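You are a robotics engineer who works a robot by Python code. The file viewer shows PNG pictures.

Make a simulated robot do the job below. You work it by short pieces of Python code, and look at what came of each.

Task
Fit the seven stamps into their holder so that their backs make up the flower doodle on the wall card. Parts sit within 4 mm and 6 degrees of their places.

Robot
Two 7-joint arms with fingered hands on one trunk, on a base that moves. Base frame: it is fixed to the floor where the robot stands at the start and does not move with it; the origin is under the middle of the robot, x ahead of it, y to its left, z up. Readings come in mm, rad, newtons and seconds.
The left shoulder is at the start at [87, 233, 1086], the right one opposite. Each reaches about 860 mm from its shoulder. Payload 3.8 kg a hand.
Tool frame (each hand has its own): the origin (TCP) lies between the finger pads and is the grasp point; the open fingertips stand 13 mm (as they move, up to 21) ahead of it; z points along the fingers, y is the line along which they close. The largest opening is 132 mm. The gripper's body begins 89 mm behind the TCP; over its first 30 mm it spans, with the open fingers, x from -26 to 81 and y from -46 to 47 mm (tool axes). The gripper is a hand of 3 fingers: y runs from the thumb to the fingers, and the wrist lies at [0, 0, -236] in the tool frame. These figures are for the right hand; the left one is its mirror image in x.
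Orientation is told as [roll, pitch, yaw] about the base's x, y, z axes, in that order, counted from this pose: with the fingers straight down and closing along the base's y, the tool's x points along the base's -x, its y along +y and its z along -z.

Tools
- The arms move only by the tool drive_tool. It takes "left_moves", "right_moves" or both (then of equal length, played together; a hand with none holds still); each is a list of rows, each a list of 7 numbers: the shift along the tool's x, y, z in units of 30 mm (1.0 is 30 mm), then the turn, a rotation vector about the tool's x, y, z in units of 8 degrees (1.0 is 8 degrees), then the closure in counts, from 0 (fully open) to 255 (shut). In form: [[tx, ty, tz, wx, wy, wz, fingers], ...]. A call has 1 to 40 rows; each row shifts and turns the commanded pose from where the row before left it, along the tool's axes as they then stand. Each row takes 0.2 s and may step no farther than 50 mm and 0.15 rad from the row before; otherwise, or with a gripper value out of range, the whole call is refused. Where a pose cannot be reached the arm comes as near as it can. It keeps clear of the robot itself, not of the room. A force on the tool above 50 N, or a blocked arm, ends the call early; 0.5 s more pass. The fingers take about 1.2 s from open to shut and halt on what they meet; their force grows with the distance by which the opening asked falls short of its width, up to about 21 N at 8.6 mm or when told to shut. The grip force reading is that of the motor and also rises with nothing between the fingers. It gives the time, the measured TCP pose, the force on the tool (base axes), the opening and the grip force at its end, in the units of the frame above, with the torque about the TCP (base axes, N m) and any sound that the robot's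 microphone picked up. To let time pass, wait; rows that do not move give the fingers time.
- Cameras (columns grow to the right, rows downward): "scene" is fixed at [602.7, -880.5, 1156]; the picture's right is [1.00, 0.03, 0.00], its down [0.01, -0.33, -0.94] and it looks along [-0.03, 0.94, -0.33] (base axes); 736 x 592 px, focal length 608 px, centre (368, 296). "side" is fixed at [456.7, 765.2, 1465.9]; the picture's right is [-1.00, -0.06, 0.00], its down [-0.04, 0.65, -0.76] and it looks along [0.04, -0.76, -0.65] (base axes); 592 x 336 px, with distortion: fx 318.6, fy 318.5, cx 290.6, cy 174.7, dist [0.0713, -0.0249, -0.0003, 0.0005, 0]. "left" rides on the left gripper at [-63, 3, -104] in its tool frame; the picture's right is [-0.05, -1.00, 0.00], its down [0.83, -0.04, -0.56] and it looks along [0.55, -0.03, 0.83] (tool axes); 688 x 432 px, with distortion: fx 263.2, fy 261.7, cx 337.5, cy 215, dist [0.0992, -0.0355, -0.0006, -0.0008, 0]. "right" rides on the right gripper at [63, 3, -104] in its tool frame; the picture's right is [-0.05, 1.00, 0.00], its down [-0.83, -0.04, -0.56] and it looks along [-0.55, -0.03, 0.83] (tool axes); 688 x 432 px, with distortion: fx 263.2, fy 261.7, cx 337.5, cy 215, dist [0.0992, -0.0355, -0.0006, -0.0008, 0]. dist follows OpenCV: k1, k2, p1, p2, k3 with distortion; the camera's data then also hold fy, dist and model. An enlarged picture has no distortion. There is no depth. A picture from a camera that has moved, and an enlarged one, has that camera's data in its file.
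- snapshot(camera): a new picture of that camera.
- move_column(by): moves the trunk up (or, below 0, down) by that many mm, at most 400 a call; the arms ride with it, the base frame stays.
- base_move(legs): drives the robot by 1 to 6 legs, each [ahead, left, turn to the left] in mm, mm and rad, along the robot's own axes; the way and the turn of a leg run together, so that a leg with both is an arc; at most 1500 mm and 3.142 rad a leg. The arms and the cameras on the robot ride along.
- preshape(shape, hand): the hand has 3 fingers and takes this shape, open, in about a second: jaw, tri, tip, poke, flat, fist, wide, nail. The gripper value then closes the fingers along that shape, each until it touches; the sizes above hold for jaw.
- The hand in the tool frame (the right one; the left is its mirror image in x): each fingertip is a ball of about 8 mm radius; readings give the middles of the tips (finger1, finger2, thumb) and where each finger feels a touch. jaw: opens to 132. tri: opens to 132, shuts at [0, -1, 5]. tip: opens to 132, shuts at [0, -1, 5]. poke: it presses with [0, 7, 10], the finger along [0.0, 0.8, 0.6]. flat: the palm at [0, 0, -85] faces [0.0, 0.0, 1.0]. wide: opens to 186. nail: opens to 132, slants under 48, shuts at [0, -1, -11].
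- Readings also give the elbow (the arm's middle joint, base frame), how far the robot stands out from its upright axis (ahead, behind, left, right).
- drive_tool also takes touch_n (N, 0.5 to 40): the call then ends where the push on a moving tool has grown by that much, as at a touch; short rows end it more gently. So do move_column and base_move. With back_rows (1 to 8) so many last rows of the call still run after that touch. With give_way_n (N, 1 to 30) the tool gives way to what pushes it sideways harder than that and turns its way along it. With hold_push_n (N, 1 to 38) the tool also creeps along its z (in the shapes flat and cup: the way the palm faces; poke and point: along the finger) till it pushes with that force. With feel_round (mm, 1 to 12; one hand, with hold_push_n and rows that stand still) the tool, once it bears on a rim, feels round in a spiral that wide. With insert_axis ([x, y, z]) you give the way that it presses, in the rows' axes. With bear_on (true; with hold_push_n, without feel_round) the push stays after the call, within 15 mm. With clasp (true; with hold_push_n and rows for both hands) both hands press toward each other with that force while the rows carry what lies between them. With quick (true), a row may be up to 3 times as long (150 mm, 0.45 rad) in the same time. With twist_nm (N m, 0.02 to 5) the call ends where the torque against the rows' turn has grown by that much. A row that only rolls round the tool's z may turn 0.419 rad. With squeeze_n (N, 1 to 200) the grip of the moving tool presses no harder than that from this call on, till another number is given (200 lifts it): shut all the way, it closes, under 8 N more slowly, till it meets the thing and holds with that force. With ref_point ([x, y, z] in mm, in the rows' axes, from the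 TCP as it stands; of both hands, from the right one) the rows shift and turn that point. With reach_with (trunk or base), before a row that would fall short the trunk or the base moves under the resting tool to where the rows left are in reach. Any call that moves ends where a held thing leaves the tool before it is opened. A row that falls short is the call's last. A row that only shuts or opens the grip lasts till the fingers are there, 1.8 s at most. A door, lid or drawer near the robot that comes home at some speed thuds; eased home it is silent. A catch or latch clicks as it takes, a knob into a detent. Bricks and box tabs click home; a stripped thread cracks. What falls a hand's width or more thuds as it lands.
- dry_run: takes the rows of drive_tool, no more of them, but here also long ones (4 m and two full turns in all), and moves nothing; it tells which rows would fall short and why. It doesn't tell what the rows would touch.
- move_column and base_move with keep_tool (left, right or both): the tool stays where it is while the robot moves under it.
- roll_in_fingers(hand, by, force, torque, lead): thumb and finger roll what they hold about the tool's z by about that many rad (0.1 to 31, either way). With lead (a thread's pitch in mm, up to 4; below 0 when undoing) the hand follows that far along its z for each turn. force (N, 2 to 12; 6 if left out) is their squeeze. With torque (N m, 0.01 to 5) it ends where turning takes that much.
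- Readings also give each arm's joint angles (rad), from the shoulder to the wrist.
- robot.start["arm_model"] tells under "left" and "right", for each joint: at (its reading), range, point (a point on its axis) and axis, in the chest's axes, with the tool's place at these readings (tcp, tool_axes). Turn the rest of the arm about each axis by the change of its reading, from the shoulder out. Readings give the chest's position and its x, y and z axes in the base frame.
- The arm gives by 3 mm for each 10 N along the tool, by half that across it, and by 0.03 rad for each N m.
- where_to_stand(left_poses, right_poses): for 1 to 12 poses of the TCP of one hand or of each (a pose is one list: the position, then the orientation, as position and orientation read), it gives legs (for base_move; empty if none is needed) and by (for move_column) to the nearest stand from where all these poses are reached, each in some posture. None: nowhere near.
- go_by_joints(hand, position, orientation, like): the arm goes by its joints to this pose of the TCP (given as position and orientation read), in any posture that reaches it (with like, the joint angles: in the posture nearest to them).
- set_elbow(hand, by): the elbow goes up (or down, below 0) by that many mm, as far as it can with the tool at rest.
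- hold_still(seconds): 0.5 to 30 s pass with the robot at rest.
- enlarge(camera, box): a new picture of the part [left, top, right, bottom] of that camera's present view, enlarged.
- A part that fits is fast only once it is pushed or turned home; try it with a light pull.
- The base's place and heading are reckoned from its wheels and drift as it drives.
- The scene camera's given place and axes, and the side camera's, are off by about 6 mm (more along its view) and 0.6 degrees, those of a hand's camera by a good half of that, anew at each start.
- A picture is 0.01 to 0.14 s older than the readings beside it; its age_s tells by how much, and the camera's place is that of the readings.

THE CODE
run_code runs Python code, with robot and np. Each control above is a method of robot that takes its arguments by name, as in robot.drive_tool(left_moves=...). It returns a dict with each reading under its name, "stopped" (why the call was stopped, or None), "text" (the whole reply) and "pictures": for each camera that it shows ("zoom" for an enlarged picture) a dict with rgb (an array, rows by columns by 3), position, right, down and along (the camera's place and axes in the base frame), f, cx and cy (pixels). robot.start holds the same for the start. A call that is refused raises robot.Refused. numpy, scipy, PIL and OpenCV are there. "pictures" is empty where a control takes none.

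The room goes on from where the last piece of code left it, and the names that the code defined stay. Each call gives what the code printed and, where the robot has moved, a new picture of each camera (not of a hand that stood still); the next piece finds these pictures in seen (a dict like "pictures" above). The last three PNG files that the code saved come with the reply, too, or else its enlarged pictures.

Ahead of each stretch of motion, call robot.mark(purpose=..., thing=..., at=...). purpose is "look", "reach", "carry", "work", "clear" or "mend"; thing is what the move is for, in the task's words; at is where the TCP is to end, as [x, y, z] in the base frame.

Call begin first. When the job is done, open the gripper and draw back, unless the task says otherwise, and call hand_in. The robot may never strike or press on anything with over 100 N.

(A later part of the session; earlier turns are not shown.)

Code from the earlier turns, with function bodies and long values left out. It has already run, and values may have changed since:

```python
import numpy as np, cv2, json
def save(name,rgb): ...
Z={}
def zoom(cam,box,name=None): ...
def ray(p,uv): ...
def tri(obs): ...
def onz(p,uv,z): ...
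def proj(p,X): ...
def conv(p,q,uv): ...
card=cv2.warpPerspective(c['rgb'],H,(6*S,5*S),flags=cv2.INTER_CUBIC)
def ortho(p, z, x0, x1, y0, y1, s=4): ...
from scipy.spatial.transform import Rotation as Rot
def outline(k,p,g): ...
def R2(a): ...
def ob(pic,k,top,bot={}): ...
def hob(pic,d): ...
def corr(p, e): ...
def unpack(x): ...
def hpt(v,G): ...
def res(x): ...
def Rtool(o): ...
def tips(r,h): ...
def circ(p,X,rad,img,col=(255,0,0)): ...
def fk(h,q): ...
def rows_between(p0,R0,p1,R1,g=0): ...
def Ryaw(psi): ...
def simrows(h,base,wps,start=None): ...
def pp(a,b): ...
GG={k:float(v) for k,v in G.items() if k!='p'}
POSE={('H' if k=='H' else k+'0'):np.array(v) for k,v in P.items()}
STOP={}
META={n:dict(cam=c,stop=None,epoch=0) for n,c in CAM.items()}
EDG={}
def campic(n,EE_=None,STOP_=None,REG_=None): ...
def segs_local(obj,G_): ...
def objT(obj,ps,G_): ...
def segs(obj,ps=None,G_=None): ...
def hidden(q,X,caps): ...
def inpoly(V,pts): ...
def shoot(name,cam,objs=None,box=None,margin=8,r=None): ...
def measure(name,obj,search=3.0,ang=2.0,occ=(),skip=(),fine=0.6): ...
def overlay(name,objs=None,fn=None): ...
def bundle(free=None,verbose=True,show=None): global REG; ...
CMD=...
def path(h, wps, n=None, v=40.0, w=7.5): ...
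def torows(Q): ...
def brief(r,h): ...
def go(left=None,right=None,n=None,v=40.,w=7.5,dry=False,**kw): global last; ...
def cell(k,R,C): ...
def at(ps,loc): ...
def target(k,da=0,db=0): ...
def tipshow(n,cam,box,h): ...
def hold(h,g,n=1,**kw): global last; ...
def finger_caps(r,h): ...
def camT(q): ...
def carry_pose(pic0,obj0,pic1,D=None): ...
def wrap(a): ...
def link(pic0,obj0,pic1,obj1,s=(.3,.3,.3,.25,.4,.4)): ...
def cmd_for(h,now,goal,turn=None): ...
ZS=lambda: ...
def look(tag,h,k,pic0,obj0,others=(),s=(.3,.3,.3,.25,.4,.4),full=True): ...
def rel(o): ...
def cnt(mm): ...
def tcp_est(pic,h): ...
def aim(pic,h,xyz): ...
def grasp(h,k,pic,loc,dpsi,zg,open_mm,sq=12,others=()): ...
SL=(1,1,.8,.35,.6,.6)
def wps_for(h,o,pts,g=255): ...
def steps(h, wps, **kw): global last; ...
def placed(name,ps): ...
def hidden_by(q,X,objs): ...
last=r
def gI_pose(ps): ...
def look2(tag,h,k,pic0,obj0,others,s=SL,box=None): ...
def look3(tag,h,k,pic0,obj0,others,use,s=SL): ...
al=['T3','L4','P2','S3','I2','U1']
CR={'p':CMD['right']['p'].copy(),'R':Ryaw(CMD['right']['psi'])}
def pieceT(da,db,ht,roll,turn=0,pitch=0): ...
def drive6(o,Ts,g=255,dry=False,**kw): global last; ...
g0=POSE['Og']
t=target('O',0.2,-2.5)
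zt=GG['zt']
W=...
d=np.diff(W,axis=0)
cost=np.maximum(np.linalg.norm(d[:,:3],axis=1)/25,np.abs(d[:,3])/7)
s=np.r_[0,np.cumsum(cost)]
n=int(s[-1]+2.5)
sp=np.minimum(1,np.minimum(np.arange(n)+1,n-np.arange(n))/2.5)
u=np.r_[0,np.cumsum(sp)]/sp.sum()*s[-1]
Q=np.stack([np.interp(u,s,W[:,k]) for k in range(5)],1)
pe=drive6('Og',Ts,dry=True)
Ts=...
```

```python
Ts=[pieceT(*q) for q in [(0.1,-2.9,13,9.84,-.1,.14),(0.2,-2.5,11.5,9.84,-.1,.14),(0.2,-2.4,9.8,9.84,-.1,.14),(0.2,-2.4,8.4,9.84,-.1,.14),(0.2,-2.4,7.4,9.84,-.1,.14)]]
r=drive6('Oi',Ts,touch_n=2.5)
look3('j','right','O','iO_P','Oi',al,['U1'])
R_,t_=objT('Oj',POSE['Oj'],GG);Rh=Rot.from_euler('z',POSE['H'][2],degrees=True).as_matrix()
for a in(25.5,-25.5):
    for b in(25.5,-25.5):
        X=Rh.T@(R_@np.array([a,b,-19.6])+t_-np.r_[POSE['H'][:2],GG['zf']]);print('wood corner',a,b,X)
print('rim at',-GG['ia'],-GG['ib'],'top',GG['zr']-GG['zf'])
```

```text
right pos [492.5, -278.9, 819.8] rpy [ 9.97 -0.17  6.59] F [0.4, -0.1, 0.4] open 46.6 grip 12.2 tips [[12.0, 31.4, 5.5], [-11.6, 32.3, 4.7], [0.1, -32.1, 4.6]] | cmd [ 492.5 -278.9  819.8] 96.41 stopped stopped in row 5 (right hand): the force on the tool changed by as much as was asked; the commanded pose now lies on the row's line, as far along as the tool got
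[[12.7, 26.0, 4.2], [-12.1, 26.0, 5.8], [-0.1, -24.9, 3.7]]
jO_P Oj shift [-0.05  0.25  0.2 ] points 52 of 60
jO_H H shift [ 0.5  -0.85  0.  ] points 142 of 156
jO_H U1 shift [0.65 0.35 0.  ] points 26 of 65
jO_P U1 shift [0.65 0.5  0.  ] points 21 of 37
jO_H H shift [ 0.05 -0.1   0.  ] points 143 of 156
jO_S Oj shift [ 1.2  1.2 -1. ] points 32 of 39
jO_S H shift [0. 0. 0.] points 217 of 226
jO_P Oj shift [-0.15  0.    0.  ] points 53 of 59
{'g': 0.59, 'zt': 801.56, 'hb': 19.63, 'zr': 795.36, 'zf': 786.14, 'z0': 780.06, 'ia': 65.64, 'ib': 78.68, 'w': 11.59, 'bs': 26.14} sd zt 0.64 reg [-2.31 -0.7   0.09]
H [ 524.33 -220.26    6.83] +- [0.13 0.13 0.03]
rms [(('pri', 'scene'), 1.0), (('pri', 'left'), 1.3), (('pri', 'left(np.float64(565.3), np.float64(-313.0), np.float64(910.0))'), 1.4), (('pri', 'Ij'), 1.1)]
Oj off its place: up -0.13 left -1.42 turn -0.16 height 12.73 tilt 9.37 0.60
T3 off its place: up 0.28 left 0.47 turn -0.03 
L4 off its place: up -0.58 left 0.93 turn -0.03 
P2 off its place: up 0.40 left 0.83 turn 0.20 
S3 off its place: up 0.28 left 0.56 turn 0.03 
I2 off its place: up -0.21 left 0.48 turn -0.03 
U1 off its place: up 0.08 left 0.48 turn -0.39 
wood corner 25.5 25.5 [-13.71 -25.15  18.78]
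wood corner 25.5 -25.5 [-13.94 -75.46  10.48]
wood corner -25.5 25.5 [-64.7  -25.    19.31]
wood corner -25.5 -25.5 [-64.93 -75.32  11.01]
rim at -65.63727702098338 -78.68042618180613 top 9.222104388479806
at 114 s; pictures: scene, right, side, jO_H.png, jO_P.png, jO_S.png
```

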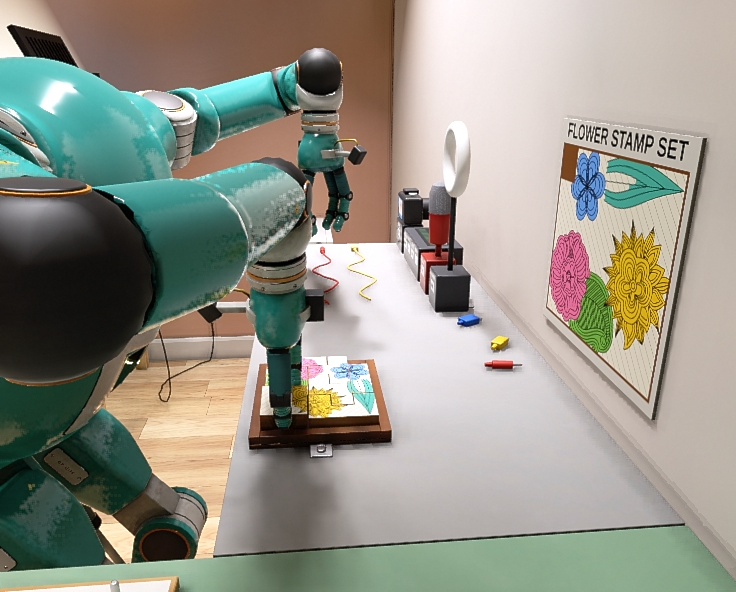

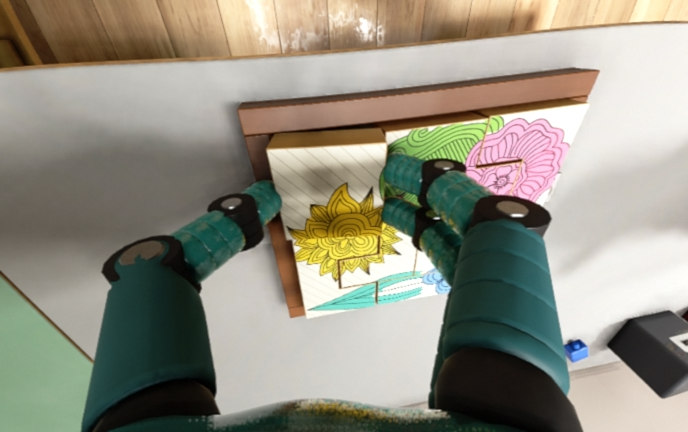

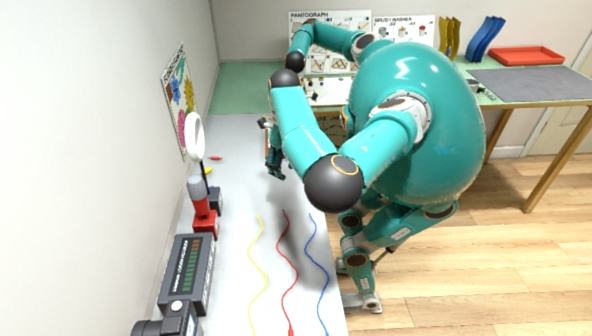

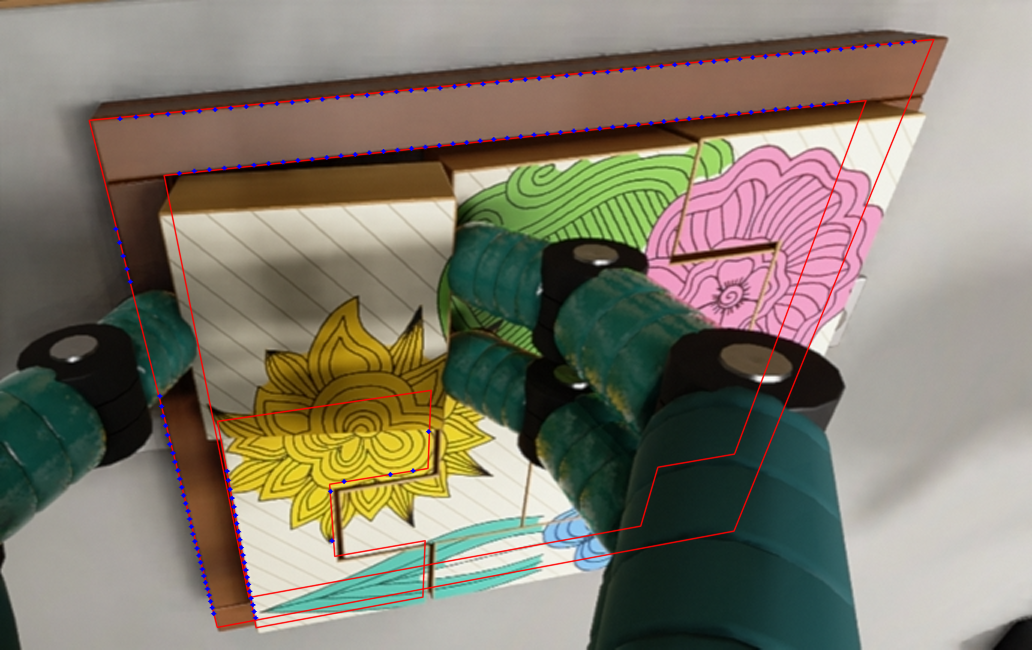

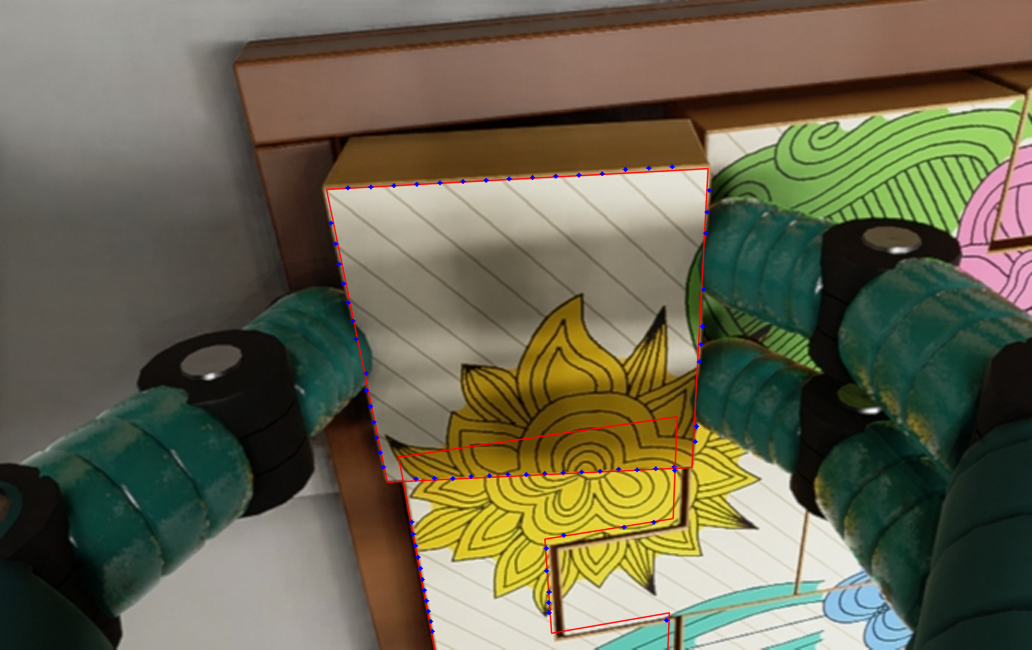

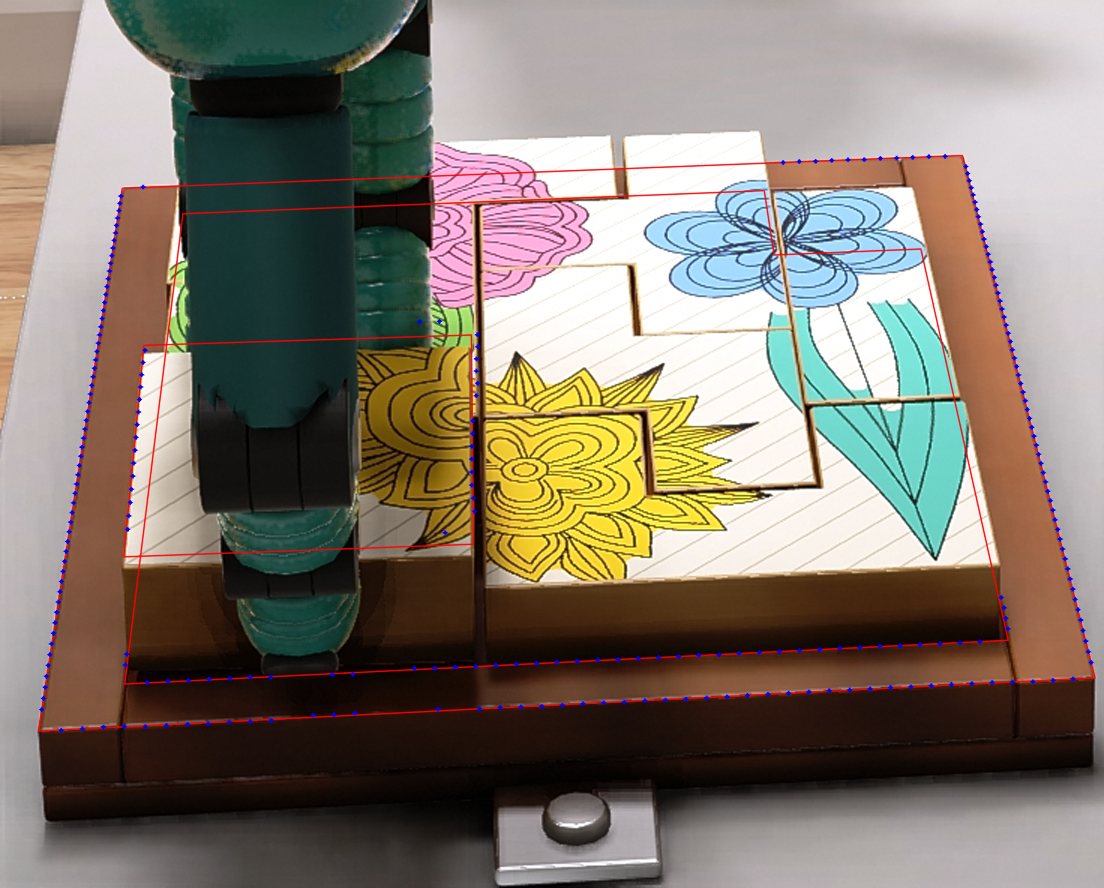

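```python
for k in [k for k in EDG if k[0] in('jO_H','jO_P','jO_S') and k!=('jO_P','Oj')]: EDG.pop(k)
STOP[META['jO_H']['stop']]=np.zeros(6)
link('iO_P','Oi','jO_H','Oj',SL)
measure('jO_H','P2',2.5,.4,occ=['Oj']);measure('jO_H','U1',2.5,.4,occ=['Oj']);measure('jO_H','L4',2.5,.4,occ=['Oj']);measure('jO_H','H',2.5,.4,occ=al+['Oj'])
measure('jO_P','Oj',1,1)
bundle(verbose=False)
for x in('P2','U1','L4'): measure('jO_H',x,.7,.3,occ=['Oj'],fine=.45)
measure('jO_H','H',.7,.3,occ=al+['Oj']);measure('jO_S','Oj',2,.6)
bundle(show=['H']);rel('Oj')
def corners(o):
    R_,t_=objT(o,POSE[o],GG);Rh=Rot.from_euler('z',POSE['H'][2],degrees=True).as_matrix()
    for a in(25.5,-25.5):
        for b in(25.5,-25.5): print('wood corner',a,b,Rh.T@(R_@np.array([a,b,-19.6])+t_-np.r_[POSE['H'][:2],GG['zf']]))
corners('Oj');overlay('jO_H')
shoot('jO_z','scene',box=[245,390,325,445]);img=Z['jO_z']['rgb'];save('jO_z.png',cv2.resize((255*(img/255.)**.55).astype(np.uint8),None,fx=1.5,fy=1.5,interpolation=cv2.INTER_CUBIC))
shoot('jO_y','right',box=[245,105,405,175]);img=Z['jO_y']['rgb'];save('jO_y.png',cv2.resize((255*(img/255.)**.55).astype(np.uint8),None,fx=1.5,fy=1.5,interpolation=cv2.INTER_CUBIC))
```

```text
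jO_H P2 shift [ 0.2  2.  -0.4] points 32 of 32
jO_H U1 shift [ 1.7  -0.25  0.4 ] points 41 of 66
jO_H L4 shift [0.2  2.15 0.4 ] points 48 of 51
jO_H H shift [ 0.5  -0.85  0.  ] points 142 of 156
jO_P Oj shift [-0.1  0.2 -0. ] points 50 of 60
jO_H P2 shift [-0.25  0.5   0.1 ] points 32 of 32
jO_H U1 shift [0.5 0.2 0.1] points 61 of 67
jO_H L4 shift [-0.1  0.2  0.1] points 51 of 51
jO_H H shift [ 0.05 -0.1   0.1 ] points 148 of 156
jO_S Oj shift [ 0.1 -0.2 -0.2] points 38 of 39
{'g': 0.59, 'zt': 801.63, 'hb': 19.62, 'zr': 795.45, 'zf': 786.23, 'z0': 780.15, 'ia': 65.64, 'ib': 78.68, 'w': 11.59, 'bs': 26.14} sd zt 0.64 reg [-2.36 -0.7   0.09]
H [ 524.32 -220.27    6.83] +- [0.13 0.13 0.03]
rms [(('pri', 'scene'), 1.0), (('pri', 'left'), 1.3), (('pri', 'left(np.float64(565.3), np.float64(-313.0), np.float64(910.0))'), 1.4), (('pri', 'right(np.float64(430.7), np.float64(-301.1), np.float64(924.5))'), 1.4), (('pri', 'Ij'), 1.1)]
Oj off its place: up -0.16 left -1.92 turn 0.10 height 11.28 tilt 9.36 1.15
wood corner 25.5 25.5 [-14.02 -25.53  17.07]
wood corner 25.5 -25.5 [-14.1  -75.85   8.77]
wood corner -25.5 25.5 [-65.01 -25.62  18.1 ]
wood corner -25.5 -25.5 [-65.09 -75.94   9.8 ]
at 114 s; pictures: jO_H.png, jO_z.png, jO_y.png
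```

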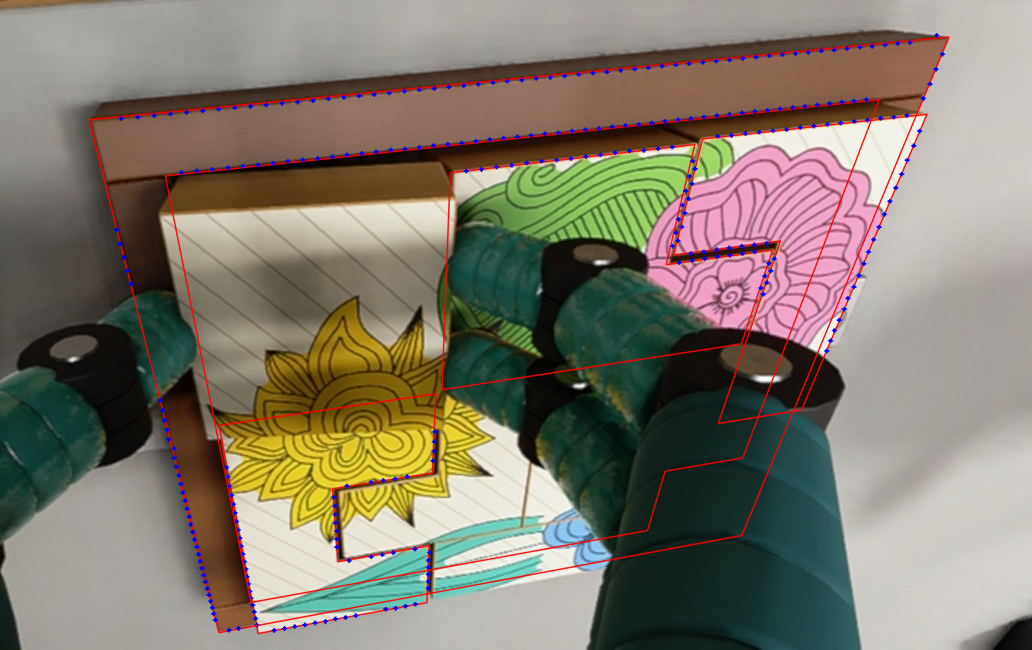

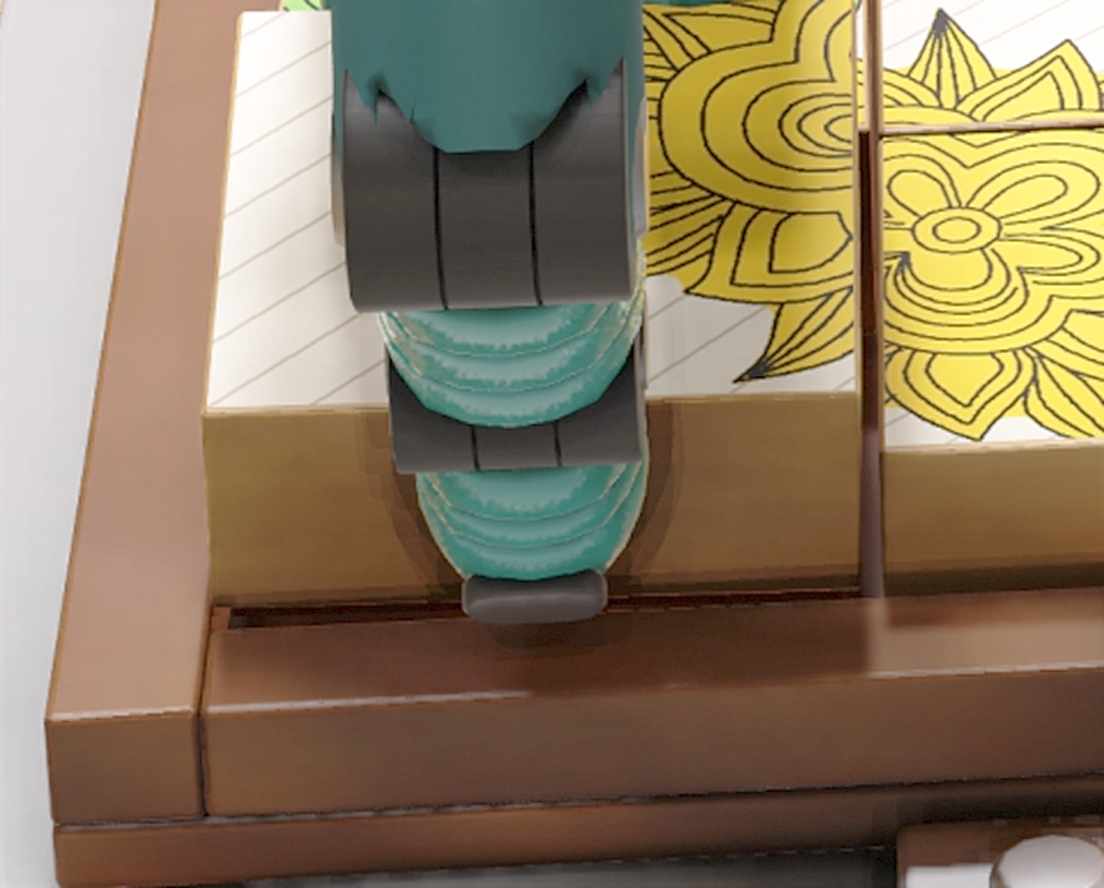

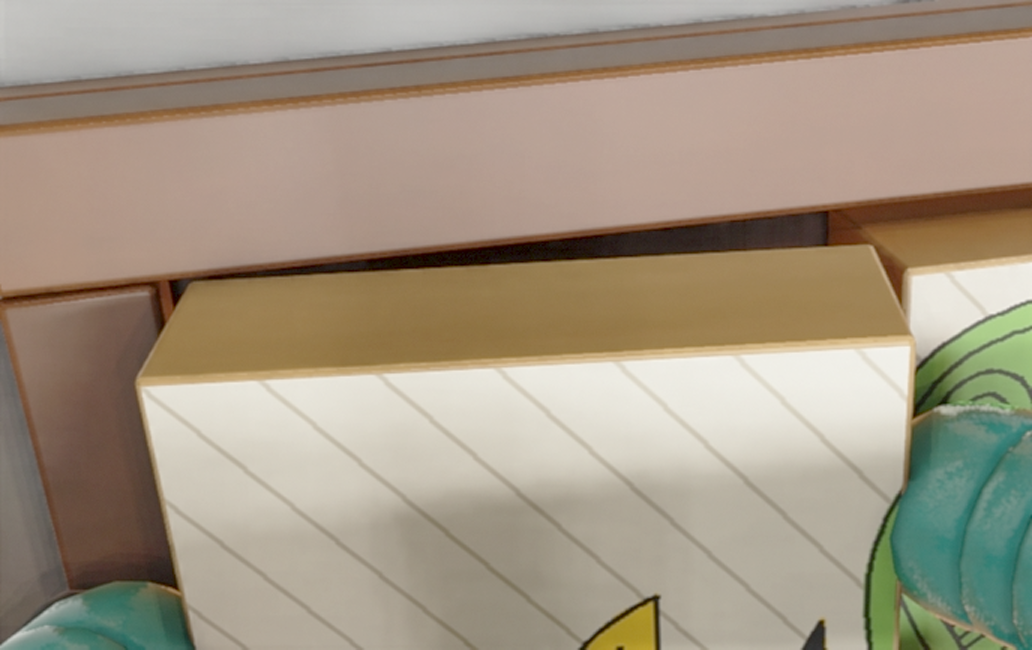

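```python
ps=POSE['Oj'];ro,pi_=ps[4],ps[5]
Ts=[pieceT(*q) for q in [(0.6,-2,11.7,ro,.1,pi_),(1.1,-2.1,11.4,ro,.1,pi_),(1.1,-2.1,10.4,ro,.1,pi_),(1.0,-2.1,9.3,ro,.1,pi_),(1.0,-2.1,8.3,ro,.1,pi_),(1.0,-2.1,7.4,ro,.1,pi_)]]
r=drive6('Oj',Ts,touch_n=2.5)
def look4(tag,pic0,obj0):
    o='O'+tag;nH,nP,nS=tag+'O_H',tag+'O_P',tag+'O_S'
    shoot(nH,'right',['H']);link(pic0,obj0,nH,o,SL);shoot(nP,'right',[o],margin=25);shoot(nS,'scene',[o,'H'],margin=4)
    for x in('P2','U1','L4'): measure(nH,x,2.5,.4,occ=[o])
    measure(nH,'H',2.5,.4,occ=al+[o]);measure(nP,o,1.5,1.5);bundle(verbose=False)
    for x in('P2','U1','L4'): measure(nH,x,.7,.3,occ=[o],fine=.45)
    measure(nH,'H',.7,.3,occ=al+[o]);measure(nS,o,2,.6);bundle(show=['H']);rel(o);corners(o);overlay(nH)
    for n,cam,box in((tag+'O_z','scene',[245,390,325,445]),(tag+'O_y','right',[245,105,405,175])):
        shoot(n,cam,box=box);save(n+'.png',cv2.resize((255*(Z[n]['rgb']/255.)**.55).astype(np.uint8),None,fx=1.5,fy=1.5,interpolation=cv2.INTER_CUBIC))
look4('k','jO_P','Oj')
```

```text
right pos [493.5, -280.6, 816.1] rpy [ 9.97 -0.17  6.53] F [0.0, -0.1, -0.4] open 46.6 grip 11.7 tips [[12.0, 31.4, 5.5], [-11.6, 32.3, 4.7], [0.1, -32.1, 4.6]] | cmd [ 493.67 -278.94  815.92] 96.41 stopped None
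[[11.6, 25.5, 5.2], [-12.0, 26.2, 5.3], [-0.6, -25.0, 3.0]]
kO_H P2 shift [-0.4 -0.4  0. ] points 37 of 38
kO_H U1 shift [-0.85 -0.1   0.  ] points 66 of 69
kO_H L4 shift [-0.25 -0.7  -0.2 ] points 51 of 54
kO_H H shift [-0.25  0.05  0.  ] points 141 of 157
kO_P Ok shift [-0.15 -0.   -0.5 ] points 53 of 54
kO_H P2 shift [-0.25  0.35 -0.1 ] points 35 of 38
kO_H U1 shift [-0.1   0.05  0.1 ] points 61 of 69
kO_H L4 shift [-0.1   0.05  0.1 ] points 53 of 54
kO_H H shift [ 0.05  0.05 -0.1 ] points 151 of 157
kO_S Ok shift [-0.05  0.55  0.4 ] points 36 of 39
{'g': 0.59, 'zt': 801.67, 'hb': 19.62, 'zr': 795.48, 'zf': 786.25, 'z0': 780.18, 'ia': 65.64, 'ib': 78.69, 'w': 11.57, 'bs': 26.15} sd zt 0.63 reg [-2.34 -0.7   0.09]
H [ 524.32 -220.26    6.83] +- [0.13 0.13 0.03]
rms [(('pri', 'scene'), 1.0), (('pri', 'left'), 1.3), (('pri', 'left(np.float64(565.3), np.float64(-313.0), np.float64(910.0))'), 1.4), (('pri', 'right(np.float64(430.7), np.float64(-301.1), np.float64(924.5))'), 1.5), (('pri', 'Ij'), 1.1)]
Ok off its place: up 0.21 left -2.43 turn 0.00 height 7.31 tilt 9.41 0.61
wood corner 25.5 25.5 [-13.46 -26.07  13.35]
wood corner 25.5 -25.5 [-13.54 -76.38   5.01]
wood corner -25.5 25.5 [-64.46 -26.07  13.89]
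wood corner -25.5 -25.5 [-64.54 -76.39   5.55]
at 116 s; pictures: scene, right, side, kO_H.png, kO_z.png, kO_y.png
```

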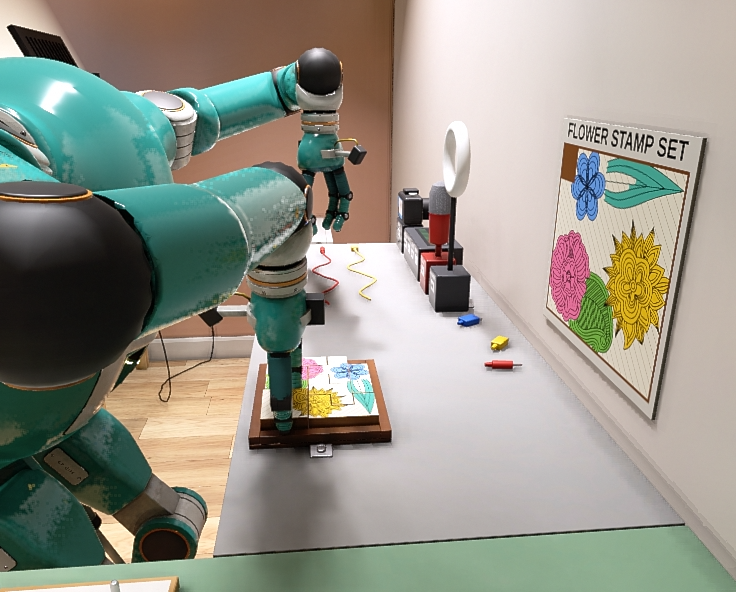

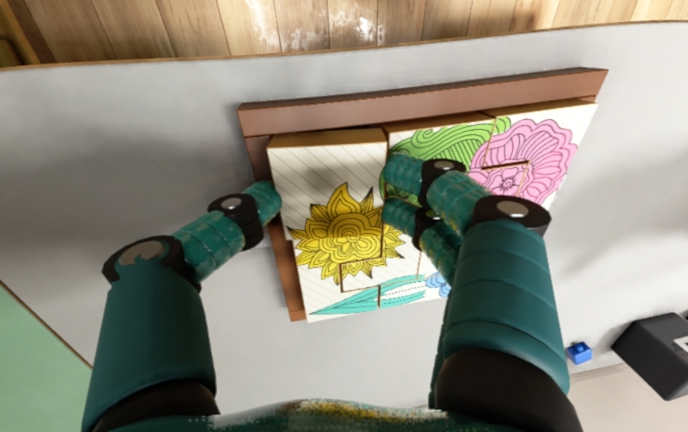

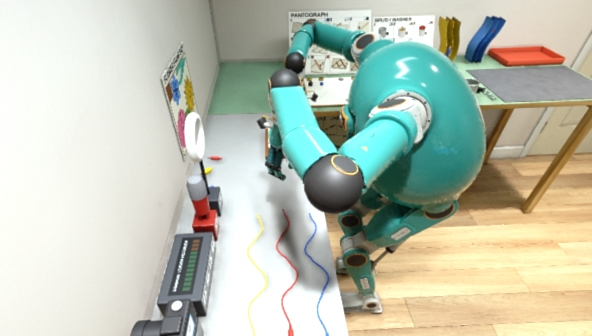

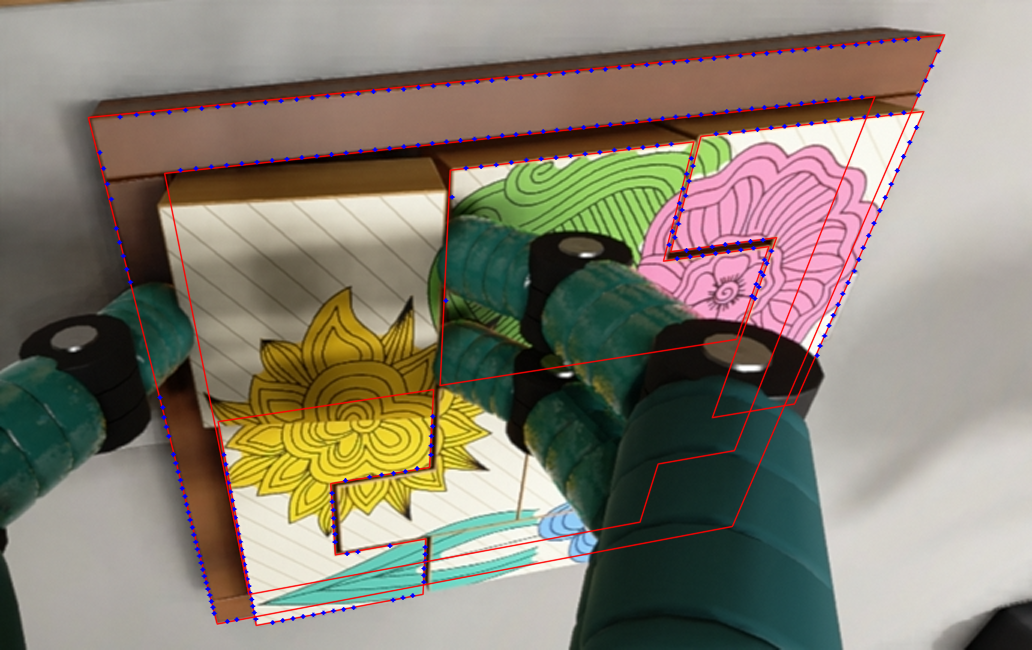

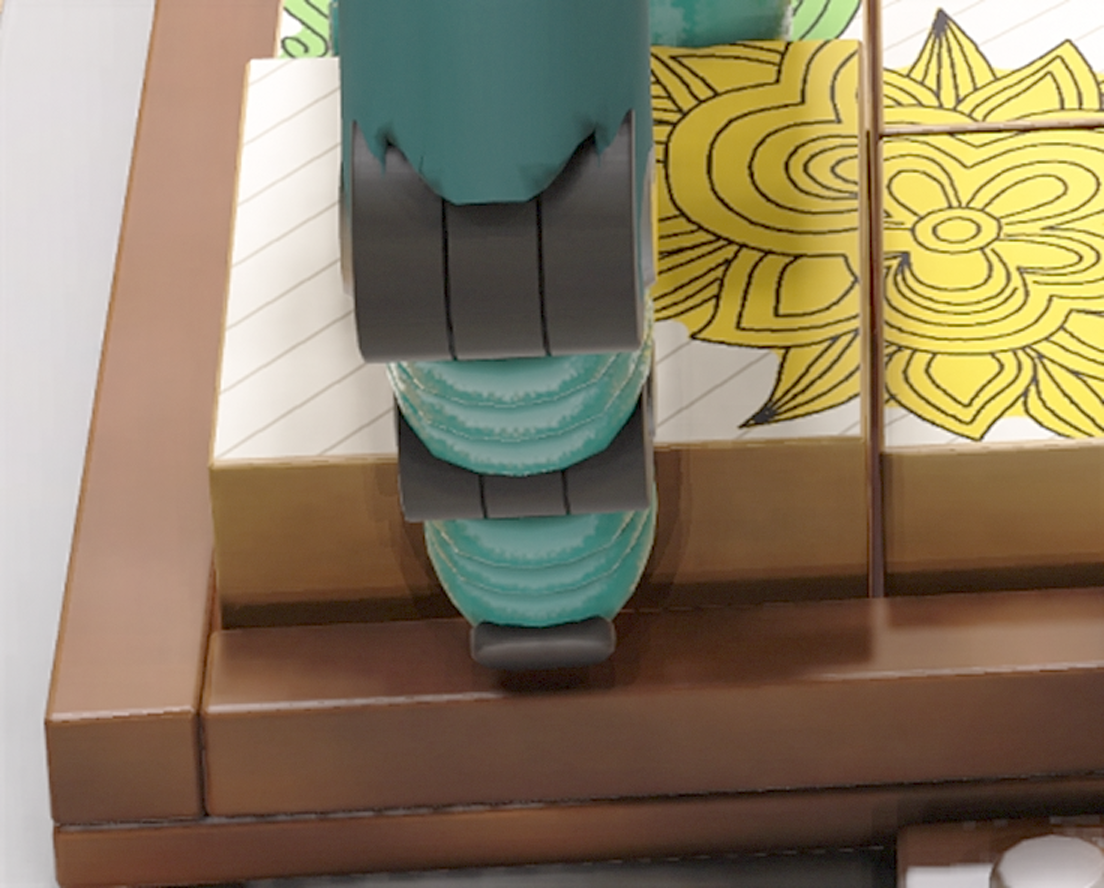

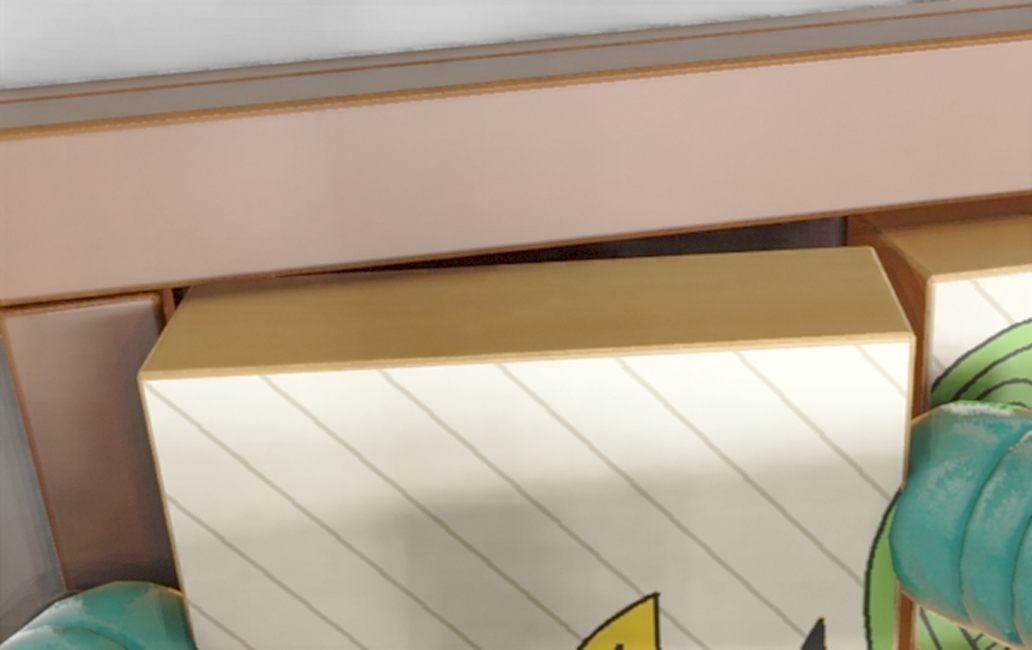

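```python
robot.mark(purpose="clear",thing="square stamp",at=[float(CR['p'][0]),float(CR['p'][1]),850])
r=hold('right',cnt(57));print(r['text'].split('\n')[-3:])
placed('O1',target('O',0,.3))
shoot('s_H','right',['H']);shoot('s_s','scene',['H'],margin=12)
al7=al+['O1']
for x in('P2','U1','L4','O1'): measure('s_H',x,2.2,.8)
measure('s_H','H',2.5,.4,occ=al7);measure('s_s','O1',1.5,1.5,fine=.45)
bundle(show=['H']);[rel(x) for x in al7];overlay('s_H');overlay('s_s')
```

```text
right pos [493.6, -280.5, 816.4] rpy [ 9.97 -0.17  6.53] F [0.0, 0.5, 0.4] open 56.6 grip 0.0 tips [[12.0, 36.1, 5.3], [-11.9, 36.5, 5.3], [0.0, -37.1, 3.6]] | cmd [ 493.67 -278.94  815.92] 96.41 stopped None
['stands out: [423.0, 280.0, 574.0, 557.0]', 'chest position: [197.8, -121.3, 1075.0]', 'chest axes: [[0.8946, 0.0, -0.4469], [0.0, 1.0, 0.0], [0.4469, 0.0, 0.8946]]']
s_H P2 shift [-0.55 -0.1   0.2 ] points 41 of 47
s_H U1 shift [-0.7   0.05  0.2 ] points 80 of 87
s_H L4 shift [-0.4 -0.7 -0. ] points 48 of 50
s_H O1 shift [-0.4 -0.7 -0. ] points 59 of 60
s_H H shift [-0.25  0.05  0.  ] points 145 of 159
s_s O1 shift [ 0.3  -0.45 -0.1 ] points 37 of 39
{'g': 0.59, 'zt': 801.69, 'hb': 19.62, 'zr': 795.51, 'zf': 786.27, 'z0': 780.21, 'ia': 65.64, 'ib': 78.7, 'w': 11.56, 'bs': 26.16} sd zt 0.63 reg [-2.33 -0.69  0.09]
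H [ 524.31 -220.25    6.83] +- [0.13 0.13 0.03]
rms [(('pri', 'scene'), 1.0), (('pri', 'left'), 1.3), (('pri', 'left(np.float64(565.3), np.float64(-313.0), np.float64(910.0))'), 1.4), (('pri', 'right(np.float64(430.7), np.float64(-301.1), np.float64(924.5))'), 1.5), (('pri', 'Ij'), 1.1)]
T3 off its place: up 0.28 left 0.51 turn -0.03 
L4 off its place: up -0.62 left 1.00 turn -0.01 
P2 off its place: up 0.38 left 1.03 turn 0.20 
S3 off its place: up 0.27 left 0.60 turn 0.04 
I2 off its place: up -0.21 left 0.53 turn -0.03 
U1 off its place: up 0.08 left 0.43 turn -0.34 
O1 off its place: up 0.20 left -0.42 turn 0.01
at 117 s; pictures: scene, right, side, s_H.png, s_s.png
```

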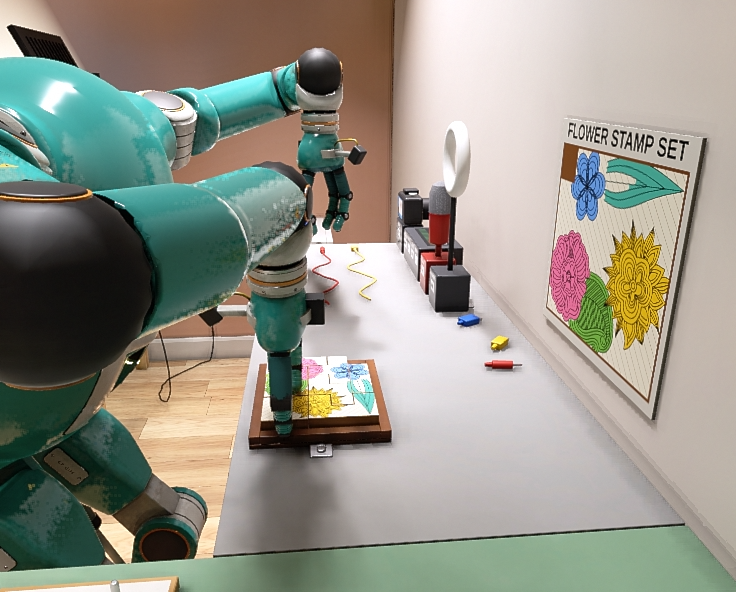

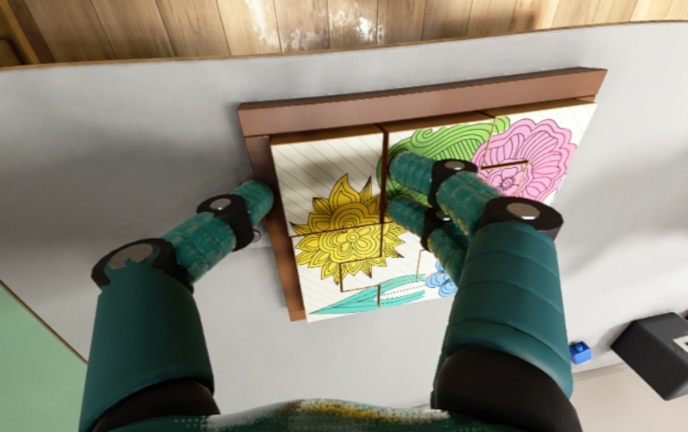

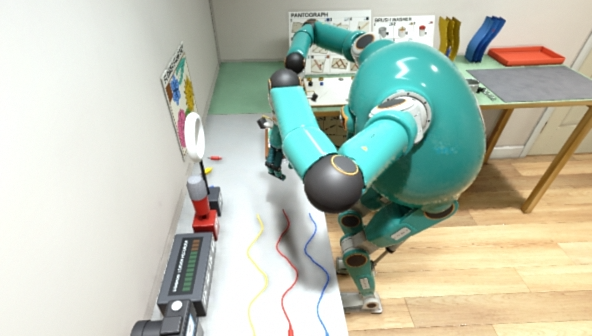

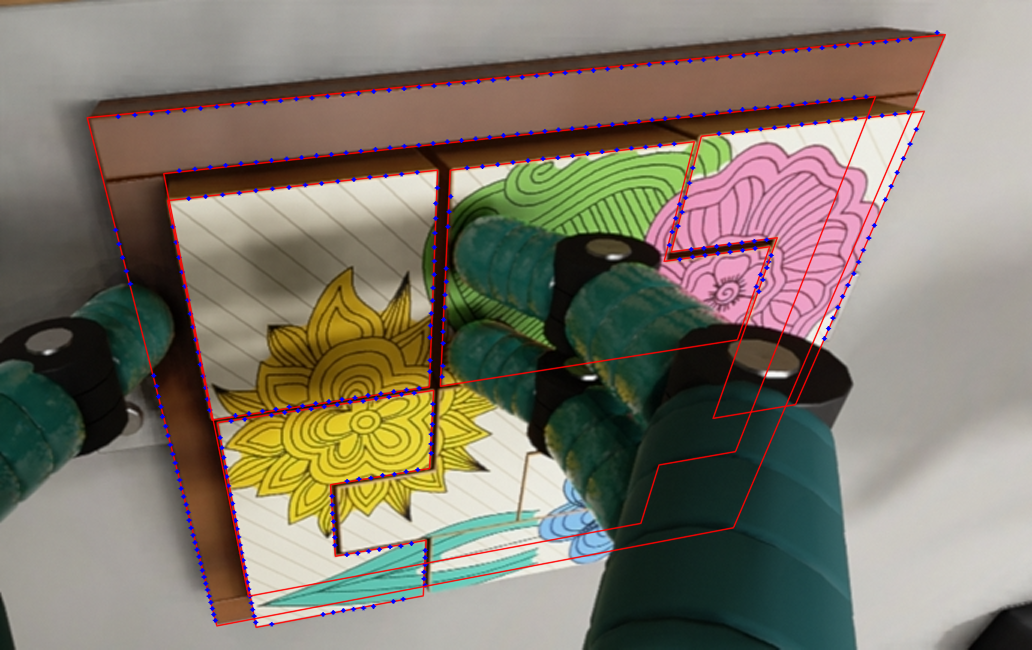

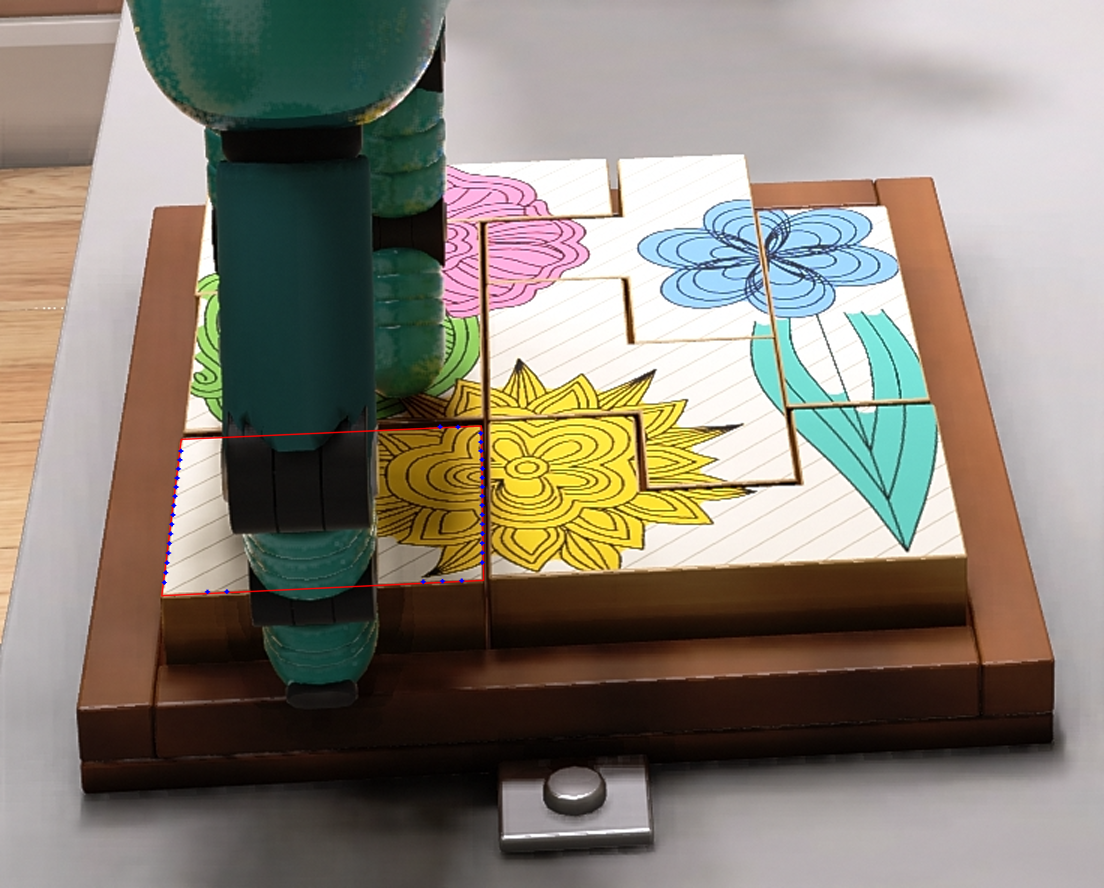

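```python
p0,R0=CR['p'].copy(),CR['R'];g=CMD['right']['g'];pe=np.array([p0[0]+10,p0[1]-45,985.])
robot.mark(purpose="clear",thing="stamps and their holder",at=[float(x) for x in pe])
Rend=Ryaw(7);rv=Rot.from_matrix(R0.T@Rend).as_rotvec()
hs=[8,22,45,75,105,133,156,169];rows=[];p,R=p0,R0
for hgt in hs:
    f=max(0,(hgt-22)/147.);p1=np.r_[p0[:2]+(pe[:2]-p0[:2])*f,p0[2]+hgt];R1=R0@Rot.from_rotvec(rv*f).as_matrix()
    rows.append([float(x) for x in rows_between(p,R,p1,R1,g*(1-min(1,f*1.3)))]);p,R=p1,R1
gl=CMD['left']['g'];lrows=[[0,0,-.2,0,0,0,float(max(0,gl*(1-(i+1)/6)))] for i in range(len(rows))]
r=robot.drive_tool(right_moves=rows,left_moves=lrows);last=r;brief(r,'right');brief(r,'left')
shoot('z_r','right',['H']);shoot('z_s','scene',['H'],margin=12)
fin=[]
for x in al7:
    n=x[0]+'z';POSE[n]=np.r_[POSE[x],ZS(),0,0];fin.append(n)
measure('z_r','H',3,.6,occ=al7);bundle(verbose=False)
for n in fin: measure('z_r',n,.9,.6,fine=.4);measure('z_s',n,.7,.6,fine=.4)
measure('z_r','H',.7,.3,occ=al7);measure('z_s','H',.7,.3,occ=al7)
bundle(show=['H']);[rel(n) for n in fin]
# straight-down view of the backs beside the card
q=campic('z_s');S_=120;cc,rr=np.meshgrid((np.arange(6*S_)+.5)/S_,(np.arange(5*S_)+.5)/S_)
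XY=np.stack([(2.5-rr)*26,(3-cc)*26],-1)@R2(np.radians(POSE['H'][2])).T+POSE['H'][:2]
uv=proj(q,np.dstack([XY,np.full(cc.shape,ZS())])).astype(np.float32)
top=cv2.remap(Z['z_s']['rgb'],uv[...,0],uv[...,1],cv2.INTER_CUBIC)
save('cmp.png',np.hstack([cv2.resize(card,(6*S_,5*S_)),np.zeros((5*S_,12,3),np.uint8),top]));save('z_s.png',Z['z_s']['rgb'])
```

```text
right pos [502.0, -323.4, 986.8] rpy [-0.11 -0.23  6.99] F [-0.7, -0.9, 0.0] open 130.6 grip 0.1 tips [[12.4, 73.4, 4.6], [-11.6, 72.7, 5.1], [0.2, -74.1, 4.3]] | cmd [ 493.67 -278.94  815.92] 96.41 stopped None
left pos [502.4, 110.3, 977.7] rpy [  0.11  -0.17 -34.89] F [-0.9, 0.1, -0.2] open 131.4 grip 0.1 tips [[-11.5, 73.4, 5.2], [11.6, 73.6, 5.3], [1.1, -75.6, 4.3]] | cmd [500. 110. 930.] -35.0 stopped None
z_r H shift [ 0.45 -1.2   0.  ] points 239 of 266
z_r Tz shift [0.   0.15 0.4 ] points 49 of 55
z_s Tz shift [0.05 0.35 0.  ] points 58 of 70
z_r Lz shift [ 0.   -0.15  0.  ] points 70 of 71
z_s Lz shift [ 0.05  0.2  -0.2 ] points 56 of 74
z_r Pz shift [0. 0. 0.] points 74 of 74
z_s Pz shift [ 0.2  -0.25  0.  ] points 64 of 74
z_r Sz shift [0.15 0.15 0.  ] points 69 of 70
z_s Sz shift [0.05 0.2  0.  ] points 67 of 70
z_r Iz shift [0.15 0.3  0.2 ] points 48 of 60
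z_s Iz shift [-0.1   0.35  0.  ] points 52 of 60
z_r Uz shift [ 0.3  -0.15  0.  ] points 84 of 87
z_s Uz shift [ 0.05 -0.1   0.  ] points 73 of 87
z_r Oz shift [ 0.15 -0.15  0.  ] points 57 of 60
z_s Oz shift [0.05 0.2  0.  ] points 53 of 60
z_r H shift [0.05 0.05 0.1 ] points 252 of 266
z_s H shift [-0.1 -0.1 -0.1] points 227 of 229
{'g': 0.59, 'zt': 801.7, 'hb': 19.62, 'zr': 795.52, 'zf': 786.28, 'z0': 780.22, 'ia': 65.65, 'ib': 78.71, 'w': 11.55, 'bs': 26.17} sd zt 0.63 reg [-2.33 -0.74  0.1 ]
H [ 524.32 -220.27    6.83] +- [0.13 0.13 0.03]
rms [(('pri', 'scene'), 1.0), (('pri', 'left'), 1.3), (('pri', 'left(np.float64(565.3), np.float64(-313.0), np.float64(910.0))'), 1.4), (('pri', 'right(np.float64(430.7), np.float64(-301.1), np.float64(924.5))'), 1.5), (('pri', 'Ij'), 1.1)]
Tz off its place: up 0.28 left 0.36 turn 0.05 height 0.20 tilt -0.20 0.24
Lz off its place: up -0.60 left 0.66 turn -0.02 height 0.19 tilt -0.09 0.04
Pz off its place: up 0.45 left 1.02 turn 0.12 height -0.05 tilt 0.05 -0.12
Sz off its place: up 0.34 left 0.55 turn -0.04 height 0.09 tilt -0.07 0.20
Iz off its place: up -0.30 left 0.35 turn 0.04 height 0.33 tilt 0.03 1.46
Uz off its place: up 0.07 left 0.01 turn -0.43 height 0.26 tilt -0.07 0.06
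Oz off its place: up 0.23 left -0.68 turn -0.05 height 0.24 tilt 0.03 -0.15
at 119 s; pictures: scene, right, left, side, cmp.png, z_s.png
```

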